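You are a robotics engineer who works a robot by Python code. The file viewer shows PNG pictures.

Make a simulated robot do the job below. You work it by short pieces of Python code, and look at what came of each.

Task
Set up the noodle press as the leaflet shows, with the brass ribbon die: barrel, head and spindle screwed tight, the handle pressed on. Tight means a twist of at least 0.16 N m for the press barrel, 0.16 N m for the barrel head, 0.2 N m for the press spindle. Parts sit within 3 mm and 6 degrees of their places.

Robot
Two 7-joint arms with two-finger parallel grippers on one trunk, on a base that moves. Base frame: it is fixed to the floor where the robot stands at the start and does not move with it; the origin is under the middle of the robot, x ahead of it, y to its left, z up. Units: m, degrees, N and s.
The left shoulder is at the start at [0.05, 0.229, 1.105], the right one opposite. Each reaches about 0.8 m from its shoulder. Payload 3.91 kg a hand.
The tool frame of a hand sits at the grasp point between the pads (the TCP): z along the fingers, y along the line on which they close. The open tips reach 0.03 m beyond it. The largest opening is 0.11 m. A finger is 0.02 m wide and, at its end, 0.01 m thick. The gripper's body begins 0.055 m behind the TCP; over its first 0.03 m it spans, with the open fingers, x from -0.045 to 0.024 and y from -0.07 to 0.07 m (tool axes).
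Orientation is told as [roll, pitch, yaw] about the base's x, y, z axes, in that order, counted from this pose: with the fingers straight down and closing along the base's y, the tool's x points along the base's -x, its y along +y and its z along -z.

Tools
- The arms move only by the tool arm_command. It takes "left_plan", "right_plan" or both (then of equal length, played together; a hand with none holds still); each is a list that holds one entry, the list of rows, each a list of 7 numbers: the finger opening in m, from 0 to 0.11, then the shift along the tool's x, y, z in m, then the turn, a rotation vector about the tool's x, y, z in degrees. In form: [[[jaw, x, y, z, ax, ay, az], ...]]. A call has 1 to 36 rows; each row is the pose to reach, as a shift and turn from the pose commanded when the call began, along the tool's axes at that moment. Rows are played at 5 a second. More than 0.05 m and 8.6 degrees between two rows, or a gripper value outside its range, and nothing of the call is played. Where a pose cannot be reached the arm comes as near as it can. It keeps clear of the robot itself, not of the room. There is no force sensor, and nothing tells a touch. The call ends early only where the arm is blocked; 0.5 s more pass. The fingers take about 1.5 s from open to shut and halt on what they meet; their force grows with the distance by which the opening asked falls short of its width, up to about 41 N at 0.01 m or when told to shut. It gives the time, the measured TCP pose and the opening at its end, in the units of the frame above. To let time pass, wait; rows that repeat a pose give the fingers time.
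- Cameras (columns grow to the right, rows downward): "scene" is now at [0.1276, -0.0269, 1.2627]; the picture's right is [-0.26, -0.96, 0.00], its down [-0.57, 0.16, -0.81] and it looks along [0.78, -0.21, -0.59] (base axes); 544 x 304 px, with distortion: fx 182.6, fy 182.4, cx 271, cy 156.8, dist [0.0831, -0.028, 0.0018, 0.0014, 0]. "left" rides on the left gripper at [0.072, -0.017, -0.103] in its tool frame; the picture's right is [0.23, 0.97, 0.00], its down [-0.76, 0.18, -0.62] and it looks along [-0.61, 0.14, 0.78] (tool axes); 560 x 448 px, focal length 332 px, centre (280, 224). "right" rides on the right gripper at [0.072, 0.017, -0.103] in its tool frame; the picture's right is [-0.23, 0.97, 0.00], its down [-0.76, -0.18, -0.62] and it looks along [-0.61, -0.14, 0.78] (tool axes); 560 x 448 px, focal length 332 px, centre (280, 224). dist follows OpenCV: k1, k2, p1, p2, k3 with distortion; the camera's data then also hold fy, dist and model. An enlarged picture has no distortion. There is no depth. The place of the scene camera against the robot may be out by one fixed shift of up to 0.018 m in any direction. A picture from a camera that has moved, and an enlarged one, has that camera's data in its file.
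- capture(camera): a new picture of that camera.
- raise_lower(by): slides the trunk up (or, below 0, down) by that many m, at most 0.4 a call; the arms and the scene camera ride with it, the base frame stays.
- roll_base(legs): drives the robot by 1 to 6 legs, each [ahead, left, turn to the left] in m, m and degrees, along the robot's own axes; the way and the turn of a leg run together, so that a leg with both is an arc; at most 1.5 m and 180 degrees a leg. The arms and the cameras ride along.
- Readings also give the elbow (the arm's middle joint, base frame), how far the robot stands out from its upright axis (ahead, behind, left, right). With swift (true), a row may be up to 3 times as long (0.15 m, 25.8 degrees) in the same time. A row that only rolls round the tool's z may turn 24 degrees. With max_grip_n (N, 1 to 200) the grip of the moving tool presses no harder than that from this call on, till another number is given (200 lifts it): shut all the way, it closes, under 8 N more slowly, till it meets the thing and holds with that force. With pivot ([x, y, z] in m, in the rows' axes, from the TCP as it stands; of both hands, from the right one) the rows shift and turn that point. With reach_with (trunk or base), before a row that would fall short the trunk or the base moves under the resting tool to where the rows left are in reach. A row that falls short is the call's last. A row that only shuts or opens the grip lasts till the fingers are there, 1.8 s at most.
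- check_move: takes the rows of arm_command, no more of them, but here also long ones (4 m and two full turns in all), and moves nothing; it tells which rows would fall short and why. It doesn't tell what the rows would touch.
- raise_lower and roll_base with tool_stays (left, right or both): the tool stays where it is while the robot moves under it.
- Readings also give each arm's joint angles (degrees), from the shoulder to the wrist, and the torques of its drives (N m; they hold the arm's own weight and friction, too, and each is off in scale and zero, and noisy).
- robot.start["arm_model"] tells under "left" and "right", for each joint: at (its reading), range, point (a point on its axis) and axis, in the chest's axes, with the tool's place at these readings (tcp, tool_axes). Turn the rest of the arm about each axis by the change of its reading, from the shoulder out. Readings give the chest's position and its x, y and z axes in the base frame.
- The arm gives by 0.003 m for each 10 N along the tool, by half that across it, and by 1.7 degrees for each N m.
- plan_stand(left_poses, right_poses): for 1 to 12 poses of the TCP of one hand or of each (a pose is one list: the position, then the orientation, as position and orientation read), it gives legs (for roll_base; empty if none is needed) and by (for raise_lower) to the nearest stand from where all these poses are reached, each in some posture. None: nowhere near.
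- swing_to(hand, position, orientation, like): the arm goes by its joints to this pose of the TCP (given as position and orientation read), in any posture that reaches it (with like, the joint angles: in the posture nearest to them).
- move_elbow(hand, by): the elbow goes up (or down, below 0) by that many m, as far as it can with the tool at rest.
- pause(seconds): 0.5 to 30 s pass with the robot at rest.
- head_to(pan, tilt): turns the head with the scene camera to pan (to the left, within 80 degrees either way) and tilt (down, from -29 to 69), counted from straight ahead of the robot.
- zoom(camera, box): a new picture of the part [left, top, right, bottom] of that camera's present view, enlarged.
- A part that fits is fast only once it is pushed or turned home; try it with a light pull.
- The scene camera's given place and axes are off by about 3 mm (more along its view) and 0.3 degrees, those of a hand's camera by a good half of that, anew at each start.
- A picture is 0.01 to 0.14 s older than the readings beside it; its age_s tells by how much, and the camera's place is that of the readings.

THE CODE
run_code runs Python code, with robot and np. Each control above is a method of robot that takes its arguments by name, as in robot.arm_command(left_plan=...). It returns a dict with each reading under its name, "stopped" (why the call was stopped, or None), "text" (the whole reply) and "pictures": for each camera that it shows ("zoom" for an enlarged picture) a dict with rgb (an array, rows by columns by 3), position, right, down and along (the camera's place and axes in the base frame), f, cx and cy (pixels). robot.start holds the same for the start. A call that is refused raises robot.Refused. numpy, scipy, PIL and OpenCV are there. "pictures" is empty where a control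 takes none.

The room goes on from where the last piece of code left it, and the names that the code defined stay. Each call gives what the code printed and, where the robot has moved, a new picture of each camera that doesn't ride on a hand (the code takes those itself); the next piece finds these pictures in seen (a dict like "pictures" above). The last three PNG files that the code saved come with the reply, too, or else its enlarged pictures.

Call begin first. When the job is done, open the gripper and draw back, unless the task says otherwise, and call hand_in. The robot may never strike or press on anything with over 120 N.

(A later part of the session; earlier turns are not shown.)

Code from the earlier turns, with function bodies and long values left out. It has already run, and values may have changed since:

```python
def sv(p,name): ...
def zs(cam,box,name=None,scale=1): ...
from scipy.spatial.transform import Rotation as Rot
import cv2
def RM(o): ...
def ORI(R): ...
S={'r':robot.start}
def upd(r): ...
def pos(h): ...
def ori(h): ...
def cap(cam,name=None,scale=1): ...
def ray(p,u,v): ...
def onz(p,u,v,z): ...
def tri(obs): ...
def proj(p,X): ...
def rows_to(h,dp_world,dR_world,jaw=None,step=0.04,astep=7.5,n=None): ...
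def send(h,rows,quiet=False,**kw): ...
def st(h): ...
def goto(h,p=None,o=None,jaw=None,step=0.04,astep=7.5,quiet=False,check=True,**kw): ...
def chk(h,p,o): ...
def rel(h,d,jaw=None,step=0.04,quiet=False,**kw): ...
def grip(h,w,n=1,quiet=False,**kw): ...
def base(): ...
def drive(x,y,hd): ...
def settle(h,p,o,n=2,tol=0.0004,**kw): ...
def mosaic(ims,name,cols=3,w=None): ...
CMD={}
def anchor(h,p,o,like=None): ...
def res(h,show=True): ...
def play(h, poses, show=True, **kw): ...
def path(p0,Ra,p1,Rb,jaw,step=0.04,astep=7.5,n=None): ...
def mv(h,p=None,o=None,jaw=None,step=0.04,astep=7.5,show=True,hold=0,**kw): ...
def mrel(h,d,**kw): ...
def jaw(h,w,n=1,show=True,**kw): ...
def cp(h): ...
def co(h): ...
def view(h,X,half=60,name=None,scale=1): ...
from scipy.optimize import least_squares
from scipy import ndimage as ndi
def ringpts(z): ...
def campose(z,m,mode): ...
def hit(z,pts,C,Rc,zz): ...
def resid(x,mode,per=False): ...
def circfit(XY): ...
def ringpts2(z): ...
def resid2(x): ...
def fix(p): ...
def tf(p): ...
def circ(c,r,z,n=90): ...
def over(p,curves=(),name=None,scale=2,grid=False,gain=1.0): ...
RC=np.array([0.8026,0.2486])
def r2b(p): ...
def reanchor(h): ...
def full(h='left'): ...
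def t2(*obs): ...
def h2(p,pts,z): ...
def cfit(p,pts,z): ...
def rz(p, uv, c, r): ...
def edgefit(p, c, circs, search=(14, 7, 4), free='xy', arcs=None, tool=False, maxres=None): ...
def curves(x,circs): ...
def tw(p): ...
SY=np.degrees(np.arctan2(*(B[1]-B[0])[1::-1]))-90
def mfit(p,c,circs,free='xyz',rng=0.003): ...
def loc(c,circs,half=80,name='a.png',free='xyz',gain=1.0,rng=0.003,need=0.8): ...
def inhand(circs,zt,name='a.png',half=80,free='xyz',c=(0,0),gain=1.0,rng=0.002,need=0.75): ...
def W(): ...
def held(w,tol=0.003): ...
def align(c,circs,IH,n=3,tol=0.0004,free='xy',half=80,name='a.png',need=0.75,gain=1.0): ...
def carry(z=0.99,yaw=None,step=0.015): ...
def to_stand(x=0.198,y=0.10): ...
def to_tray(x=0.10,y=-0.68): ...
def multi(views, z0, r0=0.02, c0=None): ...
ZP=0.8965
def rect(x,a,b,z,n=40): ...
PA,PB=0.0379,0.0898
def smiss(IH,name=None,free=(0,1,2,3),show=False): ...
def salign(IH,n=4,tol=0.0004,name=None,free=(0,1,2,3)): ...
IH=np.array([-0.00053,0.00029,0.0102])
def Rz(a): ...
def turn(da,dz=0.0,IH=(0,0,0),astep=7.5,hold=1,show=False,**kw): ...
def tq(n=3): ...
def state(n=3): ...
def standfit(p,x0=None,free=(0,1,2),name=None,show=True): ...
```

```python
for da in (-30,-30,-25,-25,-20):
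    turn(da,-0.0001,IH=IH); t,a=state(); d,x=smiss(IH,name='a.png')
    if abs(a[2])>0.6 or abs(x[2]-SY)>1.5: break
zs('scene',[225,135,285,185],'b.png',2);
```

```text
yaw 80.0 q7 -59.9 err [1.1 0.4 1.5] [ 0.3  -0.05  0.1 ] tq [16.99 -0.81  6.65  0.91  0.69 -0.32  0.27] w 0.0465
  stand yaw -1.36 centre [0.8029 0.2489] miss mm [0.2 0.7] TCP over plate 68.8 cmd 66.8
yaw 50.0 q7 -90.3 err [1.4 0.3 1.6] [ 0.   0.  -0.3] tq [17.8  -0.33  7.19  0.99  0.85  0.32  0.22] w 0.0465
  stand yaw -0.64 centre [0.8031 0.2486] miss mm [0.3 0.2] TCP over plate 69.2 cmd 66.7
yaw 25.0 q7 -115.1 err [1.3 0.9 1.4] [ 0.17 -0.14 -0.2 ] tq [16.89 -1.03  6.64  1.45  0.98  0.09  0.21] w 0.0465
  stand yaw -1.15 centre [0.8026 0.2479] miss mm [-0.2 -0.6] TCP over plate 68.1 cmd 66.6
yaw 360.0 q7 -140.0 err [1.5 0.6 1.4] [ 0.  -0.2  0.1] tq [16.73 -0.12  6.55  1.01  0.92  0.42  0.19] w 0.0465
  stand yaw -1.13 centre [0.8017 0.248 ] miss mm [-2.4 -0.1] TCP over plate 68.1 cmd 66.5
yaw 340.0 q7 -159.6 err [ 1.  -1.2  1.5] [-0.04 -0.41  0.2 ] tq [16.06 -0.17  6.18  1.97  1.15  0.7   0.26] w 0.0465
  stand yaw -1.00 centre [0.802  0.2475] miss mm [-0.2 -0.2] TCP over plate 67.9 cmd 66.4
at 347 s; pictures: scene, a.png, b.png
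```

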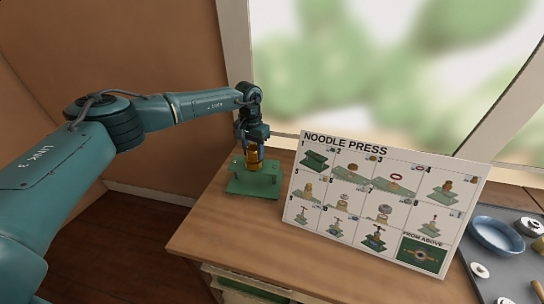

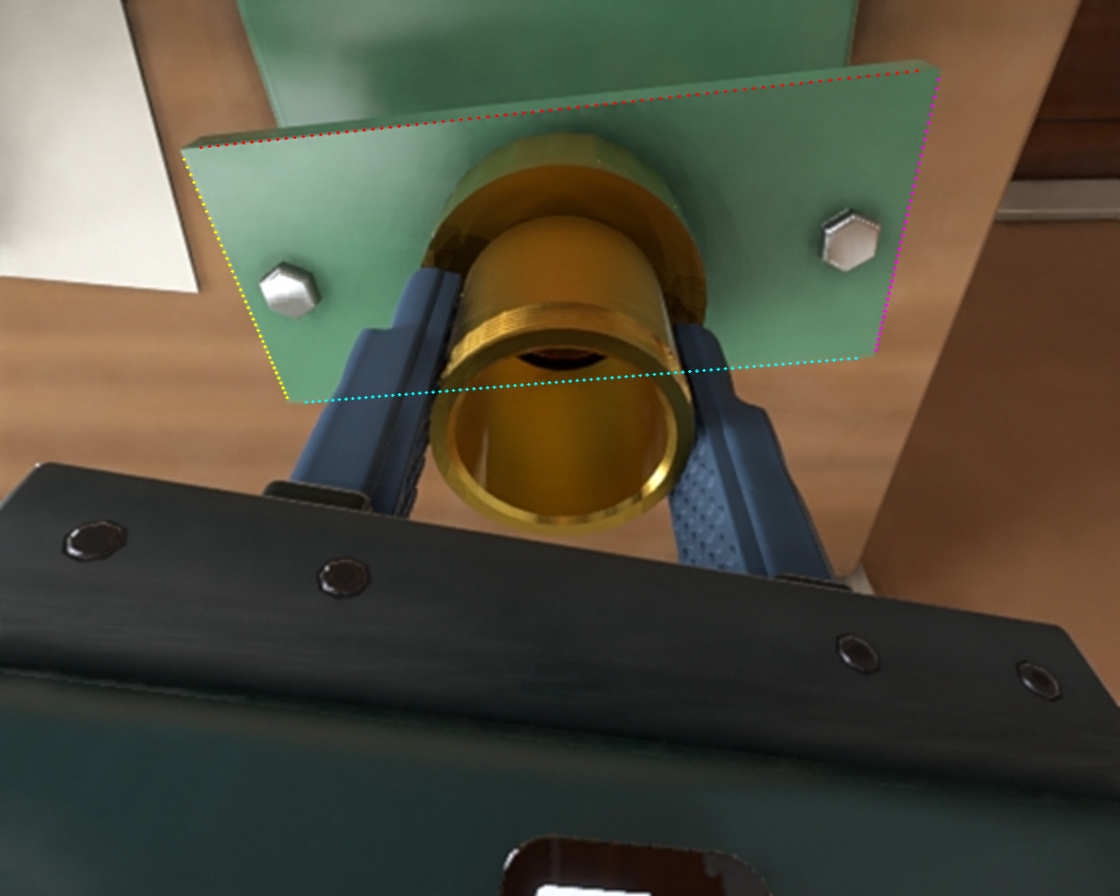

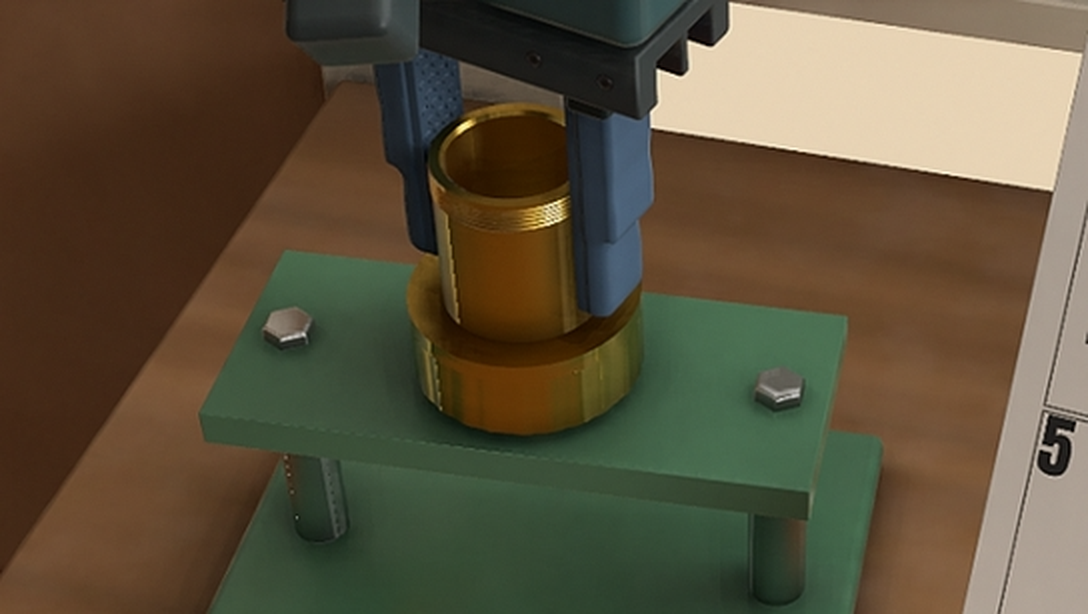

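```python
mrel('left',[0,0,0.004],step=0.002,hold=1,show=False); state(); smiss(IH)
mrel('left',[0,0,-0.0025],step=0.002,hold=1,show=False)
def yaw(): 
    return S['r']['left_joint angles'][6]+140.0
def rewind(opening,circs,half,to=290,mid=180,need=0.6,zoff=None,free='xy'):
    jaw('left',opening,show=False)
    turn(mid-yaw(),astep=22); 
    x,d=align(RC,circs,np.zeros(3),free=free,half=half,n=3,tol=0.0005,name='c.png',need=need)
    turn(to-yaw(),astep=22)
    return x,d
ZB=ZP+0.0679+0.0102
BRS=lambda zb:[(0.0237,zb,-125,125),(0.0342,zb-0.0487,-100,-30),(0.0342,zb-0.0487,30,100)]
x,d=rewind(0.066,BRS(ZB),115,free='xyz')
jaw('left',0.0,n=2,max_grip_n=12); state()
```

```text
yaw 340.0 q7 -159.4 err [ 0.9 -1.1 -2.3] [-0.04 -0.41  0.1 ] tq [18.8   0.52  7.16  1.79  1.37  1.44  0.24] w 0.0465
  stand yaw -0.99 centre [0.8021 0.2475] miss mm [-0.1 -0.3] TCP over plate 68.0 cmd 70.4
fit [ 0.8022  0.2496 -0.      0.    ] 0.137 0.66 | first circle from TCP (world mm) [-0.9  0.5 10.2] hand mm [ 0.9 -0.5 10.2]
  miss mm [-0.9  0.5 10.2]
fit [0.8029 0.2486 0.0005 0.    ] 0.133 0.65 | first circle from TCP (world mm) [ 0.2 -0.6 10.5] hand mm [-0.2  0.6 10.5]
  miss mm [ 0.2 -0.6 10.5]
fit [0.8026 0.2483 0.0008 0.    ] 0.134 0.65 | first circle from TCP (world mm) [ 0.  -0.5  9.3] hand mm [-0.   0.5  9.3]
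  miss mm [ 0.  -0.5  9.3]
left t 358.5 cmd [0.8023 0.2493 0.9644] [  0.   0. -70.] err mm [-0.7 -0.1 -0.5] deg [ 0.  -0.1  0.1] w 0.0461 q [87.8, 28.9, -95.4, 63.3, -89.0, 83.3, 150.2] tq [16.35, 0.18, 6.22, 1.21, 0.7, 0.51, 0.21]
yaw 290.0 q7 150.2 err [-0.7 -0.1 -0.5] [ 0.03 -0.09  0.1 ] tq [16.44  0.29  5.93  1.09  0.66  0.51  0.25] w 0.0461
at 360 s; pictures: scene, c.png
```

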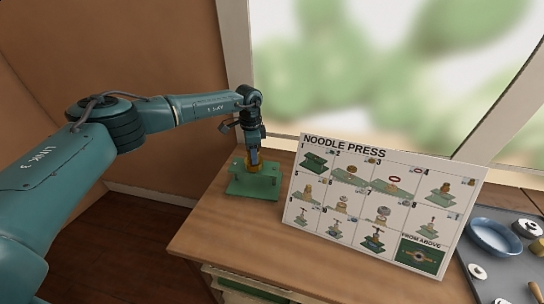

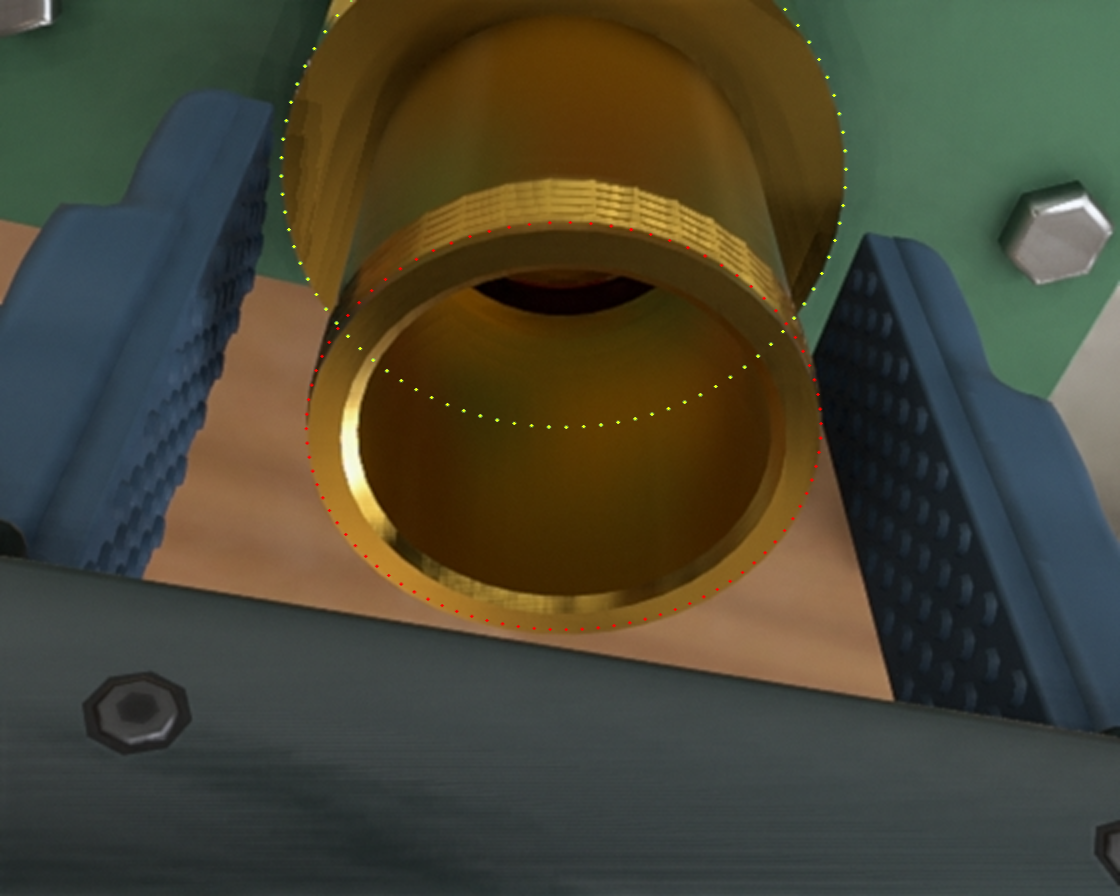

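```python
T7=0.255
def stroke(pitch,step=30,lim=0.12,end=-20,IH=(0,0,0),n=2):
    while yaw()-end>5:
        da=min(step,yaw()-end); r=turn(-da,-pitch*da/360,IH=IH)
        t=tq(n); a=np.degrees(Rot.from_matrix(RM(ori('left'))@CMD['left'][1].T).as_rotvec())
        print('yaw %.0f'%yaw(),'z %.4f'%pos('left')[2],'err',((pos('left')-cp('left'))*1000).round(1),'yawerr %.1f'%a[2],'t1 %.1f t5 %.2f t6 %.2f'%(t[0],t[4],t[5]),'T7 %.2f'%(t[6]-T7),'w',W())
        if r.get('bad'): return 'bad'
        if abs(t[6]-T7)>lim:
            t=tq(4); print('   again T7 %.2f'%(t[6]-T7))
            if abs(t[6]-T7)>lim: return 'torque'
    return 'end'
print(stroke(0.0015)); smiss(np.zeros(3),name='a.png')
```

```text
yaw 260 z 0.9638 err [-0.6 -0.1 -0.5] yawerr 0.2 t1 16.4 t5 0.58 t6 0.52 T7 -0.10 w 0.046
yaw 230 z 0.9637 err [-0.4 -0.1 -0.5] yawerr 0.0 t1 16.9 t5 0.67 t6 0.35 T7 -0.03 w 0.046
yaw 200 z 0.9636 err [-0.4 -0.3 -0.4] yawerr 0.0 t1 16.2 t5 0.58 t6 0.42 T7 -0.02 w 0.046
yaw 170 z 0.9634 err [-0.4 -0.4 -0.5] yawerr -0.1 t1 16.4 t5 0.62 t6 0.38 T7 -0.04 w 0.046
yaw 140 z 0.9643 err [0.8 0.5 0.5] yawerr -0.1 t1 16.1 t5 0.66 t6 0.39 T7 -0.05 w 0.046
yaw 110 z 0.9642 err [0.7 0.4 0.5] yawerr 0.1 t1 16.3 t5 0.70 t6 0.43 T7 -0.06 w 0.046
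yaw 80 z 0.9640 err [0.5 0.4 0.5] yawerr -0.1 t1 15.9 t5 0.59 t6 0.77 T7 -0.02 w 0.046
yaw 50 z 0.9639 err [0.4 0.5 0.5] yawerr -0.0 t1 18.4 t5 0.19 t6 0.04 T7 0.05 w 0.046
yaw 20 z 0.9638 err [0.3 0.6 0.5] yawerr -0.1 t1 17.0 t5 0.33 t6 0.01 T7 0.03 w 0.046
yaw -10 z 0.9632 err [-0.8 -0.4  0. ] yawerr -0.1 t1 16.3 t5 0.51 t6 0.44 T7 -0.02 w 0.046
yaw -20 z 0.9631 err [-0.8 -0.4 -0. ] yawerr -0.0 t1 17.3 t5 0.58 t6 0.56 T7 -0.04 w 0.046
end
  stand yaw -1.06 centre [0.8024 0.2488] miss mm [ 0.5 -0.3] TCP over plate 66.3 cmd 66.6
at 377 s; pictures: scene, a.png
```

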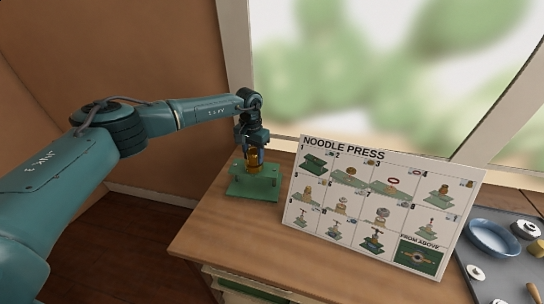

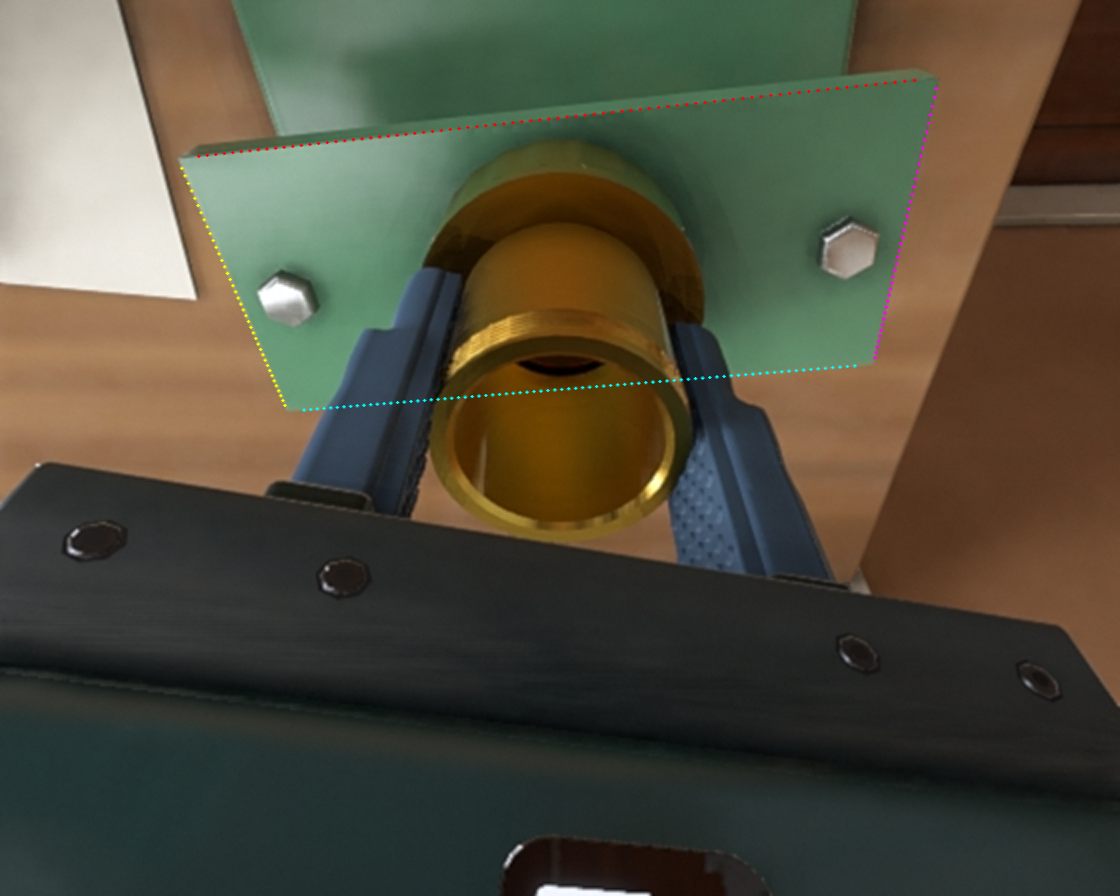

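```python
def regrip(opening,force,to=290):
    jaw('left',opening,show=False); turn(to-yaw(),astep=22); jaw('left',0.0,n=2,max_grip_n=force,show=False)
for k in range(2):
    regrip(0.066,12); r=stroke(0.0015); print(r); d,x=smiss(np.zeros(3),name='a.png')
    if r!='end' or abs(x[2]-SY)>1: break
zs('scene',[225,135,285,185],'b.png',2);
```

```text
yaw 260 z 0.9643 err [ 0.  -0.1  1.3] yawerr 0.0 t1 17.1 t5 0.30 t6 0.08 T7 -0.05 w 0.0469
yaw 229 z 0.9642 err [ 0.1 -0.2  1.3] yawerr -0.2 t1 15.9 t5 0.64 t6 0.49 T7 -0.04 w 0.0469
yaw 199 z 0.9641 err [ 0.2 -0.3  1.4] yawerr -0.2 t1 17.2 t5 0.23 t6 0.06 T7 0.04 w 0.0469
yaw 169 z 0.9639 err [ 0.2 -0.4  1.3] yawerr -0.3 t1 16.3 t5 0.59 t6 0.46 T7 -0.01 w 0.0469
yaw 139 z 0.9638 err [ 0.1 -0.5  1.3] yawerr -0.2 t1 17.1 t5 0.23 t6 0.04 T7 0.06 w 0.0469
yaw 109 z 0.9617 err [ 1.  -0.6 -0.7] yawerr -0.2 t1 16.2 t5 0.47 t6 0.56 T7 -0.02 w 0.0469
yaw 79 z 0.9615 err [ 0.9 -0.5 -0.7] yawerr -0.2 t1 15.7 t5 -0.07 t6 0.41 T7 -0.01 w 0.0469
yaw 49 z 0.9614 err [ 0.9 -0.5 -0.7] yawerr -0.1 t1 16.6 t5 -0.01 t6 0.48 T7 -0.02 w 0.0469
yaw 19 z 0.9613 err [ 0.8 -0.4 -0.7] yawerr -0.1 t1 16.3 t5 0.53 t6 0.61 T7 0.02 w 0.0469
yaw -10 z 0.9612 err [ 0.8 -0.3 -0.7] yawerr 0.2 t1 17.0 t5 0.53 t6 -0.32 T7 0.01 w 0.0469
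yaw -20 z 0.9608 err [-0.1  0.3 -1. ] yawerr -0.1 t1 17.0 t5 0.34 t6 0.06 T7 -0.01 w 0.0469
end
  stand yaw -1.03 centre [0.8027 0.2475] miss mm [ 0.5 -0.2] TCP over plate 65.4 cmd 65.3
yaw 260 z 0.9627 err [-0.4  1.7  1. ] yawerr -0.1 t1 15.5 t5 0.80 t6 0.10 T7 -0.04 w 0.0466
yaw 229 z 0.9631 err [ 0.9 -0.1  1.5] yawerr -0.3 t1 16.1 t5 0.64 t6 0.43 T7 -0.05 w 0.0466
yaw 200 z 0.9629 err [ 1.1 -0.5  1.5] yawerr -0.3 t1 15.6 t5 1.15 t6 0.43 T7 -0.03 w 0.0466
yaw 170 z 0.9618 err [0.8 0.3 0.5] yawerr -0.3 t1 16.4 t5 0.59 t6 0.36 T7 -0.03 w 0.0466
yaw 140 z 0.9617 err [ 0.6 -0.1  0.5] yawerr -0.4 t1 16.2 t5 0.49 t6 0.69 T7 -0.08 w 0.0466
yaw 110 z 0.9622 err [ 0.6 -0.7  1.1] yawerr -0.1 t1 16.4 t5 0.29 t6 0.97 T7 -0.07 w 0.0466
yaw 80 z 0.9621 err [ 0.2 -0.7  1.2] yawerr -0.2 t1 15.0 t5 0.61 t6 0.55 T7 -0.03 w 0.0467
yaw 50 z 0.9610 err [-0.3 -1.2  0.2] yawerr -0.3 t1 15.2 t5 0.54 t6 0.59 T7 -0.06 w 0.0467
yaw 20 z 0.9609 err [-0.3 -0.7  0.2] yawerr 0.4 t1 15.5 t5 0.01 t6 0.48 T7 -0.17 w 0.0466
   again T7 -0.14
torque
  stand yaw -1.11 centre [0.8036 0.2487] miss mm [0.6 0.2] TCP over plate 64.9 cmd 64.2
at 424 s; pictures: scene, a.png, b.png
```

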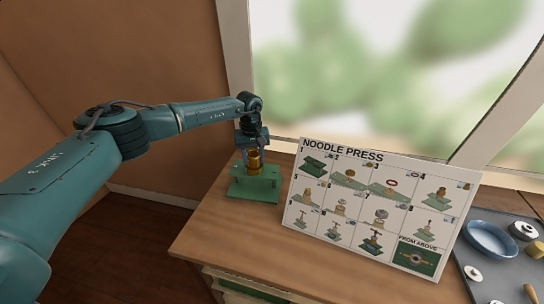

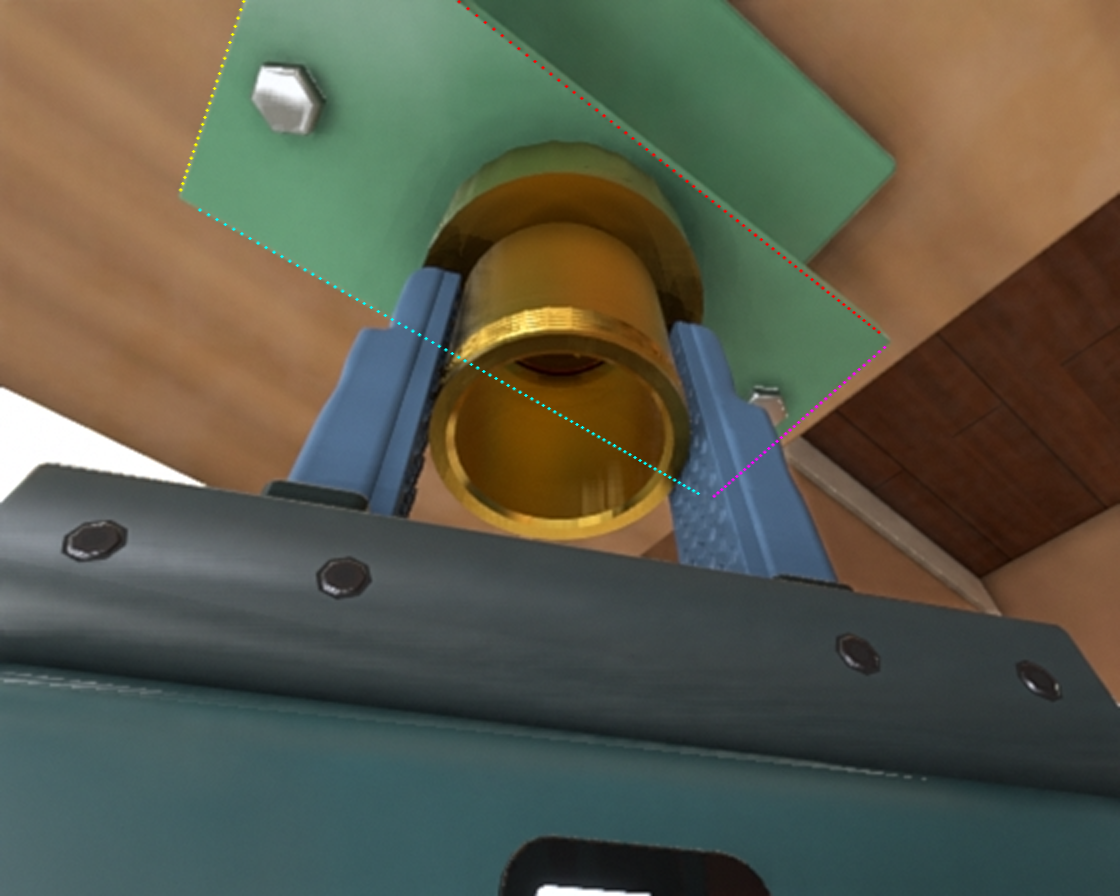

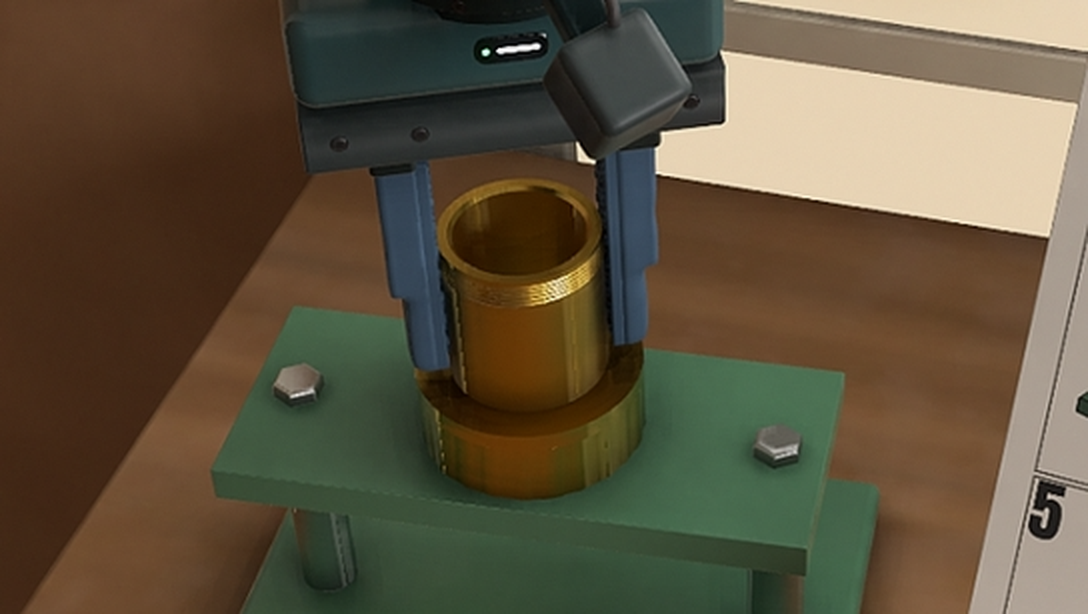

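```python
def fine(da,n=5):
    r=turn(-da,0); t=tq(n); a=np.degrees(Rot.from_matrix(RM(ori('left'))@CMD['left'][1].T).as_rotvec())
    print('yaw %.1f'%yaw(),'cmd %.1f'%co('left')[2],'yawerr %.1f'%a[2],'t1 %.1f t5 %.2f t6 %.2f'%(t[0],t[4],t[5]),'T7 %.2f'%(t[6]-T7),'w',W()); return t[6]-T7
ims=[zs('left',[220,60,345,160])['rgb']]
for i in range(5):
    t=fine(5); ims.append(zs('left',[220,60,345,160])['rgb'])
    if t<-0.36: break
d,x=smiss(np.zeros(3)); mosaic(ims,'a.png',3)
```

```text
yaw 15.2 cmd 15.4 yawerr 0.3 t1 15.1 t5 0.03 t6 0.63 T7 -0.27 w 0.0466
yaw 9.8 cmd 10.4 yawerr 0.0 t1 15.5 t5 0.03 t6 0.58 T7 -0.21 w 0.0471
yaw 5.0 cmd 5.4 yawerr 0.1 t1 16.3 t5 -0.01 t6 0.54 T7 -0.17 w 0.0464
yaw 0.1 cmd 0.4 yawerr 0.2 t1 16.8 t5 0.23 t6 0.09 T7 -0.10 w 0.0455
yaw -4.5 cmd -4.6 yawerr 0.7 t1 17.0 t5 -0.09 t6 0.49 T7 -0.29 w 0.046
  stand yaw -1.09 centre [0.8023 0.249 ] miss mm [ 0.1 -0. ] TCP over plate 64.0 cmd 64.2
at 438 s; pictures: scene, a.png
```

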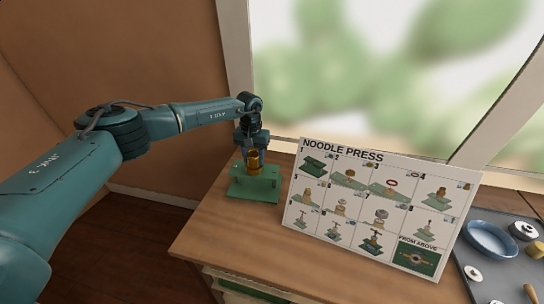

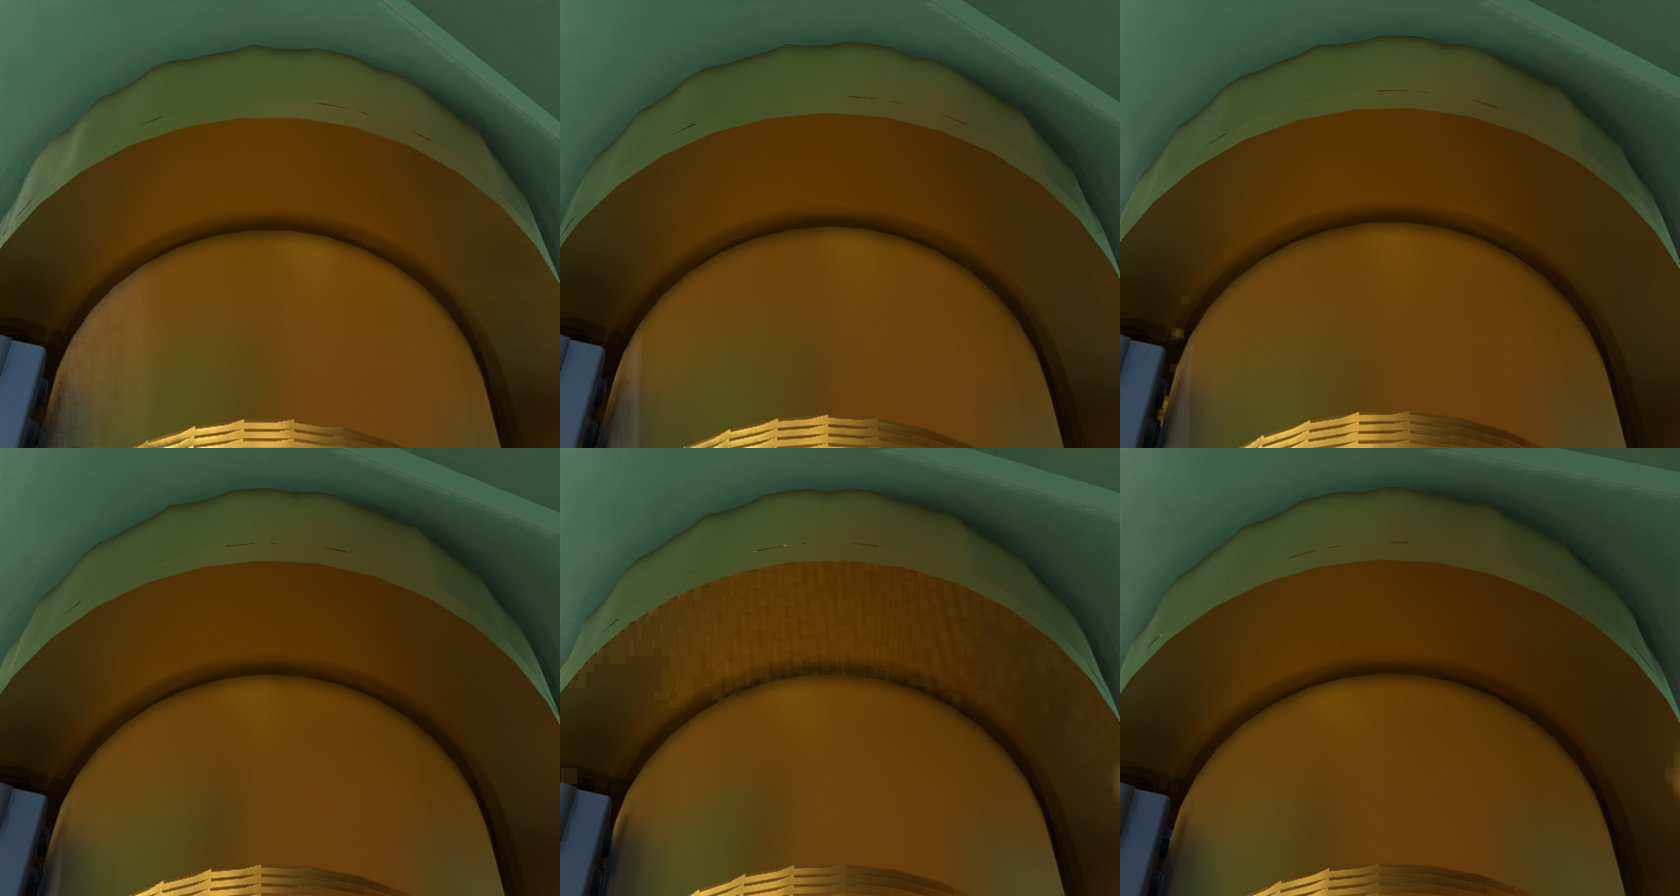

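```python
regrip(0.062,17,to=15); t0=tq(5); print('rest T7',t0[6]-T7)
ims=[zs('left',[220,60,345,160])['rgb']]
for i in range(5):
    t=fine(1.5); ims.append(zs('left',[220,60,345,160])['rgb'])
    if t<-0.38: break
d,x=smiss(np.zeros(3)); mosaic(ims,'a.png',3)
```

```text
rest T7 -0.039000000000000035
yaw 13.8 cmd 13.9 yawerr 0.3 t1 16.6 t5 -0.08 t6 0.54 T7 -0.28 w 0.0469
yaw 12.6 cmd 12.4 yawerr 0.4 t1 16.4 t5 0.46 t6 0.65 T7 -0.24 w 0.0469
yaw 11.3 cmd 10.9 yawerr 0.4 t1 16.1 t5 0.59 t6 0.52 T7 -0.24 w 0.0469
yaw 9.7 cmd 9.4 yawerr 0.3 t1 17.1 t5 0.12 t6 -0.12 T7 -0.15 w 0.0468
yaw 8.2 cmd 7.9 yawerr 0.3 t1 17.2 t5 0.24 t6 0.34 T7 -0.19 w 0.0466
  stand yaw -0.07 centre [0.8022 0.2479] miss mm [0.2 0.1] TCP over plate 64.7 cmd 64.2
at 455 s; pictures: scene, a.png
```

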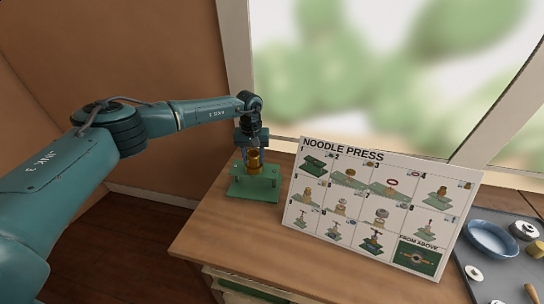

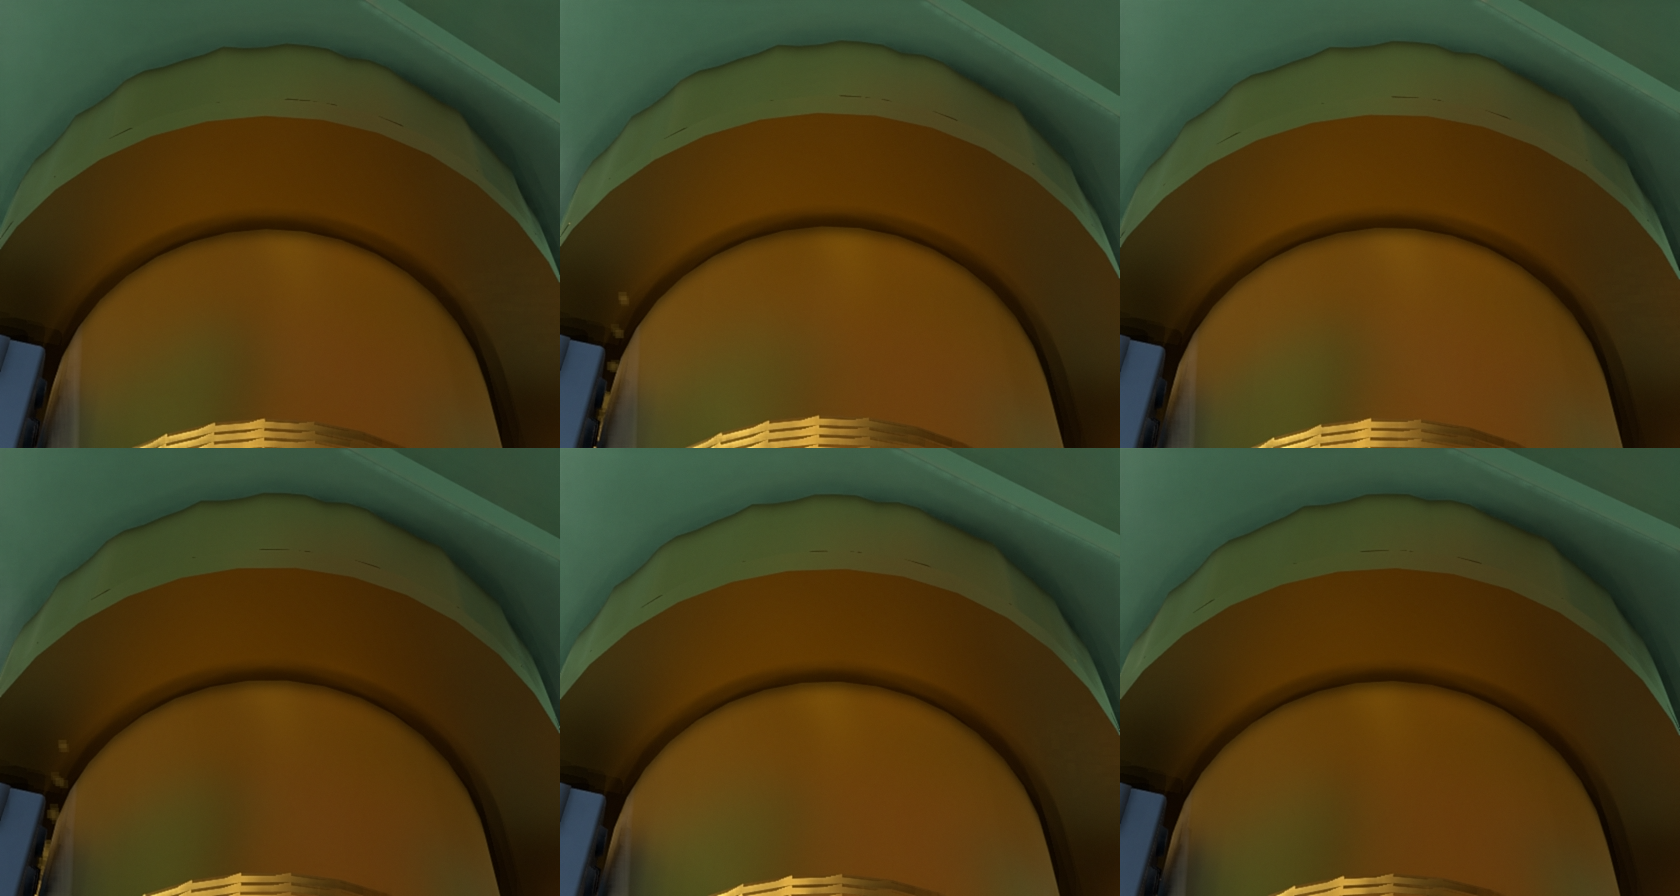

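```python
regrip(0.062,28,to=0); t0=tq(5); print('rest T7',t0[6]-T7); state(1); smiss(np.zeros(3))
ims=[zs('left',[220,60,345,160])['rgb']]
for i in range(5):
    t=fine(1.0); ims.append(zs('left',[220,60,345,160])['rgb'])
    if t<-0.38: break
d,x=smiss(np.zeros(3),name='b.png'); mosaic(ims,'a.png',3)
```

```text
rest T7 0.139
yaw 0.2 q7 -139.8 err [-0.3 -0.5  1. ] [ 0.  -0.2 -0. ] tq [16.79  0.86  6.28  0.76  0.22  0.12  0.41] w 0.0453
  stand yaw -1.00 centre [0.8016 0.2486] miss mm [1.3 0. ] TCP over plate 64.6 cmd 64.2
yaw -0.3 cmd -0.8 yawerr 0.3 t1 15.3 t5 0.59 t6 0.41 T7 -0.22 w 0.045
yaw -0.6 cmd -1.8 yawerr 1.1 t1 16.9 t5 0.45 t6 -0.38 T7 -0.44 w 0.045
  stand yaw -0.99 centre [0.8036 0.2488] miss mm [1.5 0. ] TCP over plate 64.5 cmd 64.2
at 465 s; pictures: scene, b.png, a.png
```

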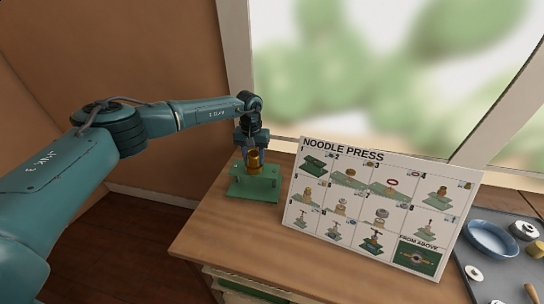

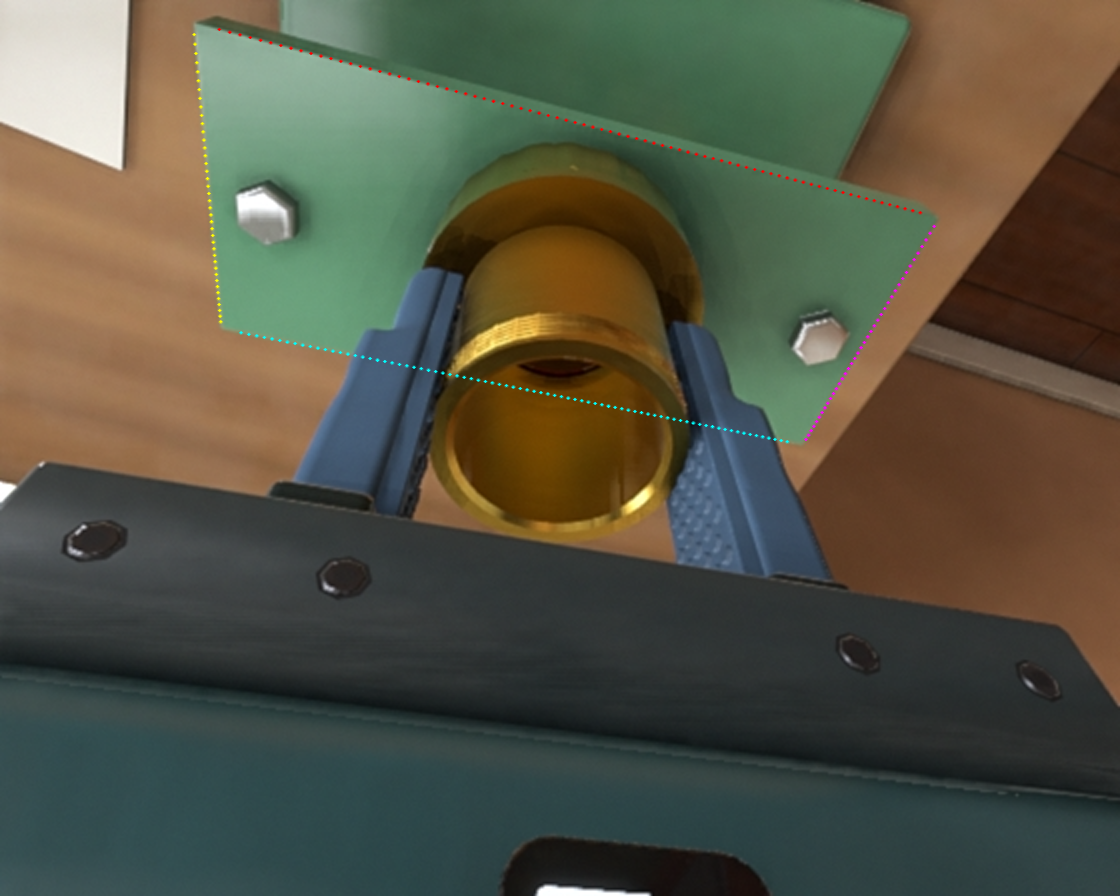

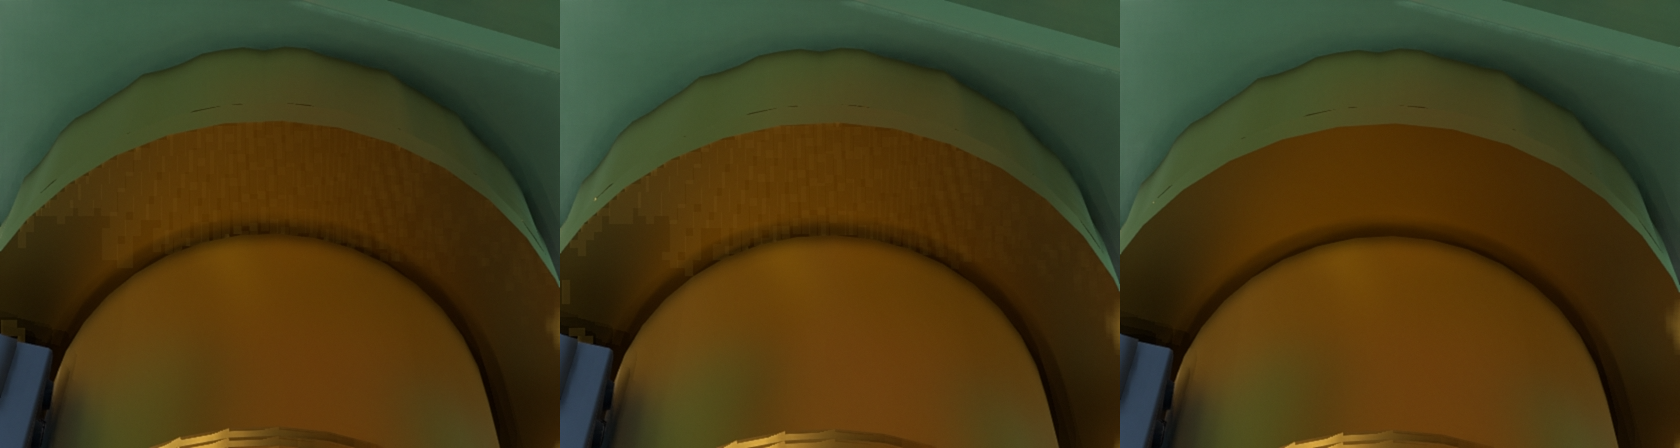

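```python
jaw('left',0.066); mrel('left',[0,0,0.06],step=0.02,show=False)
mv('left',[0.8026,0.2486,1.04],[0,0,0],hold=2)
z=fix(view('left',[*RC,0.95],90)); xs=standfit(fix(z['full']),free=(0,1,2,3))
BT=[(0.0237,0.9705,50,310),(0.0342,0.9218,-90,90)]
x,e,fr=mfit(z,RC,BT,'xyz'); print(x,e,fr,'top over plate',0.9705+x[2]-ZP-xs[3])
over(z,curves(x,BT),'a.png',gain=1.4)
mv('left',[0.70,0.25,1.04],show=False); carry(1.02,step=0.04); to_tray(0.115,-0.72)
DO=np.array([0.688,-0.587,0.83])
mv('left',[0.66,-0.587,1.0],[0,0,0],hold=2); o1=fix(view('left',DO+[0.02,-0.01,0],85,'b.png',2))
mv('left',[0.57,-0.59,0.95],[0,-15,0],hold=2); o2=fix(view('left',DO+[0.0,-0.01,0.01],85,'c.png',2))
```

```text
left t 465.3 cmd [0.8023 0.2493 0.9607] [ 0.   0.  -1.8] err mm [-1.2 -1.5  0.3] deg [-0.1 -0.2  0.1] w 0.0663 q [85.8, 28.8, -94.7, 63.1, -90.4, 82.1, -141.5] tq [17.06, 0.82, 6.18, 0.62, 0.2, 0.02, 0.21]
left t 466.9 cmd [0.8026 0.2486 1.04  ] [0. 0. 0.] err mm [-2.1  1.1 -1.1] deg [ 0.   0.1 -0.2] w 0.0663 q [92.7, 29.7, -92.1, 64.5, -87.4, 90.4, -139.7] tq [16.5, 0.62, 5.98, -0.2, 0.21, -0.02, 0.24]
stand [0.8032 0.2479] yaw -1.2 dz,a,b [0.0002 0.0379 0.0898] n [ 0 47 39 40] med 0.02
[ 0.8036  0.2482 -0.0005  0.    ] 0.036 0.94 top over plate 0.07331135299203749
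base [ 0.1721  0.099  -5.7   ] None t 470.4 out [0.436, 0.295, 0.523, 0.583]
base [ 0.1107 -0.7392 -4.8   ] None t 478.0 out [0.436, 0.295, 0.523, 0.583]
base [ 0.112  -0.7162 -4.5   ] None t 479.1 out [0.437, 0.295, 0.524, 0.582]
left t 480.0 cmd [ 0.5187 -0.5546  1.0219] [0.  0.  0.8] err mm [-1.5  0.9 -0.9] deg [-0.1  0.1  0. ] w 0.0663 q [90.7, 52.7, -91.6, 119.6, -90.0, 89.0, -107.7] tq [12.02, 0.86, 6.61, 0.79, 0.39, 0.03, 0.3]
chest [0.1143, -0.7184, 1.2149]
left t 482.9 cmd [ 0.66  -0.587  1.   ] [ 0.  0. -0.] err mm [-1.2 -1.9 -1.1] deg [ 0.1 -0.1 -0.2] w 0.0663 q [87.6, 33.6, -91.2, 82.1, -91.7, 87.2, -126.9] tq [15.91, 0.04, 6.52, 0.17, 0.34, 0.13, 0.24]
left t 484.1 cmd [ 0.57 -0.59  0.95] [ -0. -15.  -0.] err mm [ 1.2 -1.7 -0.6] deg [-0.1  0.  -0.1] w 0.0663 q [84.1, 44.7, -98.5, 114.8, -114.3, 76.8, -101.2] tq [13.45, 0.45, 6.72, 0.87, 0.05, 0.1, 0.23]
at 484 s; pictures: scene, a.png, b.png, c.png
```

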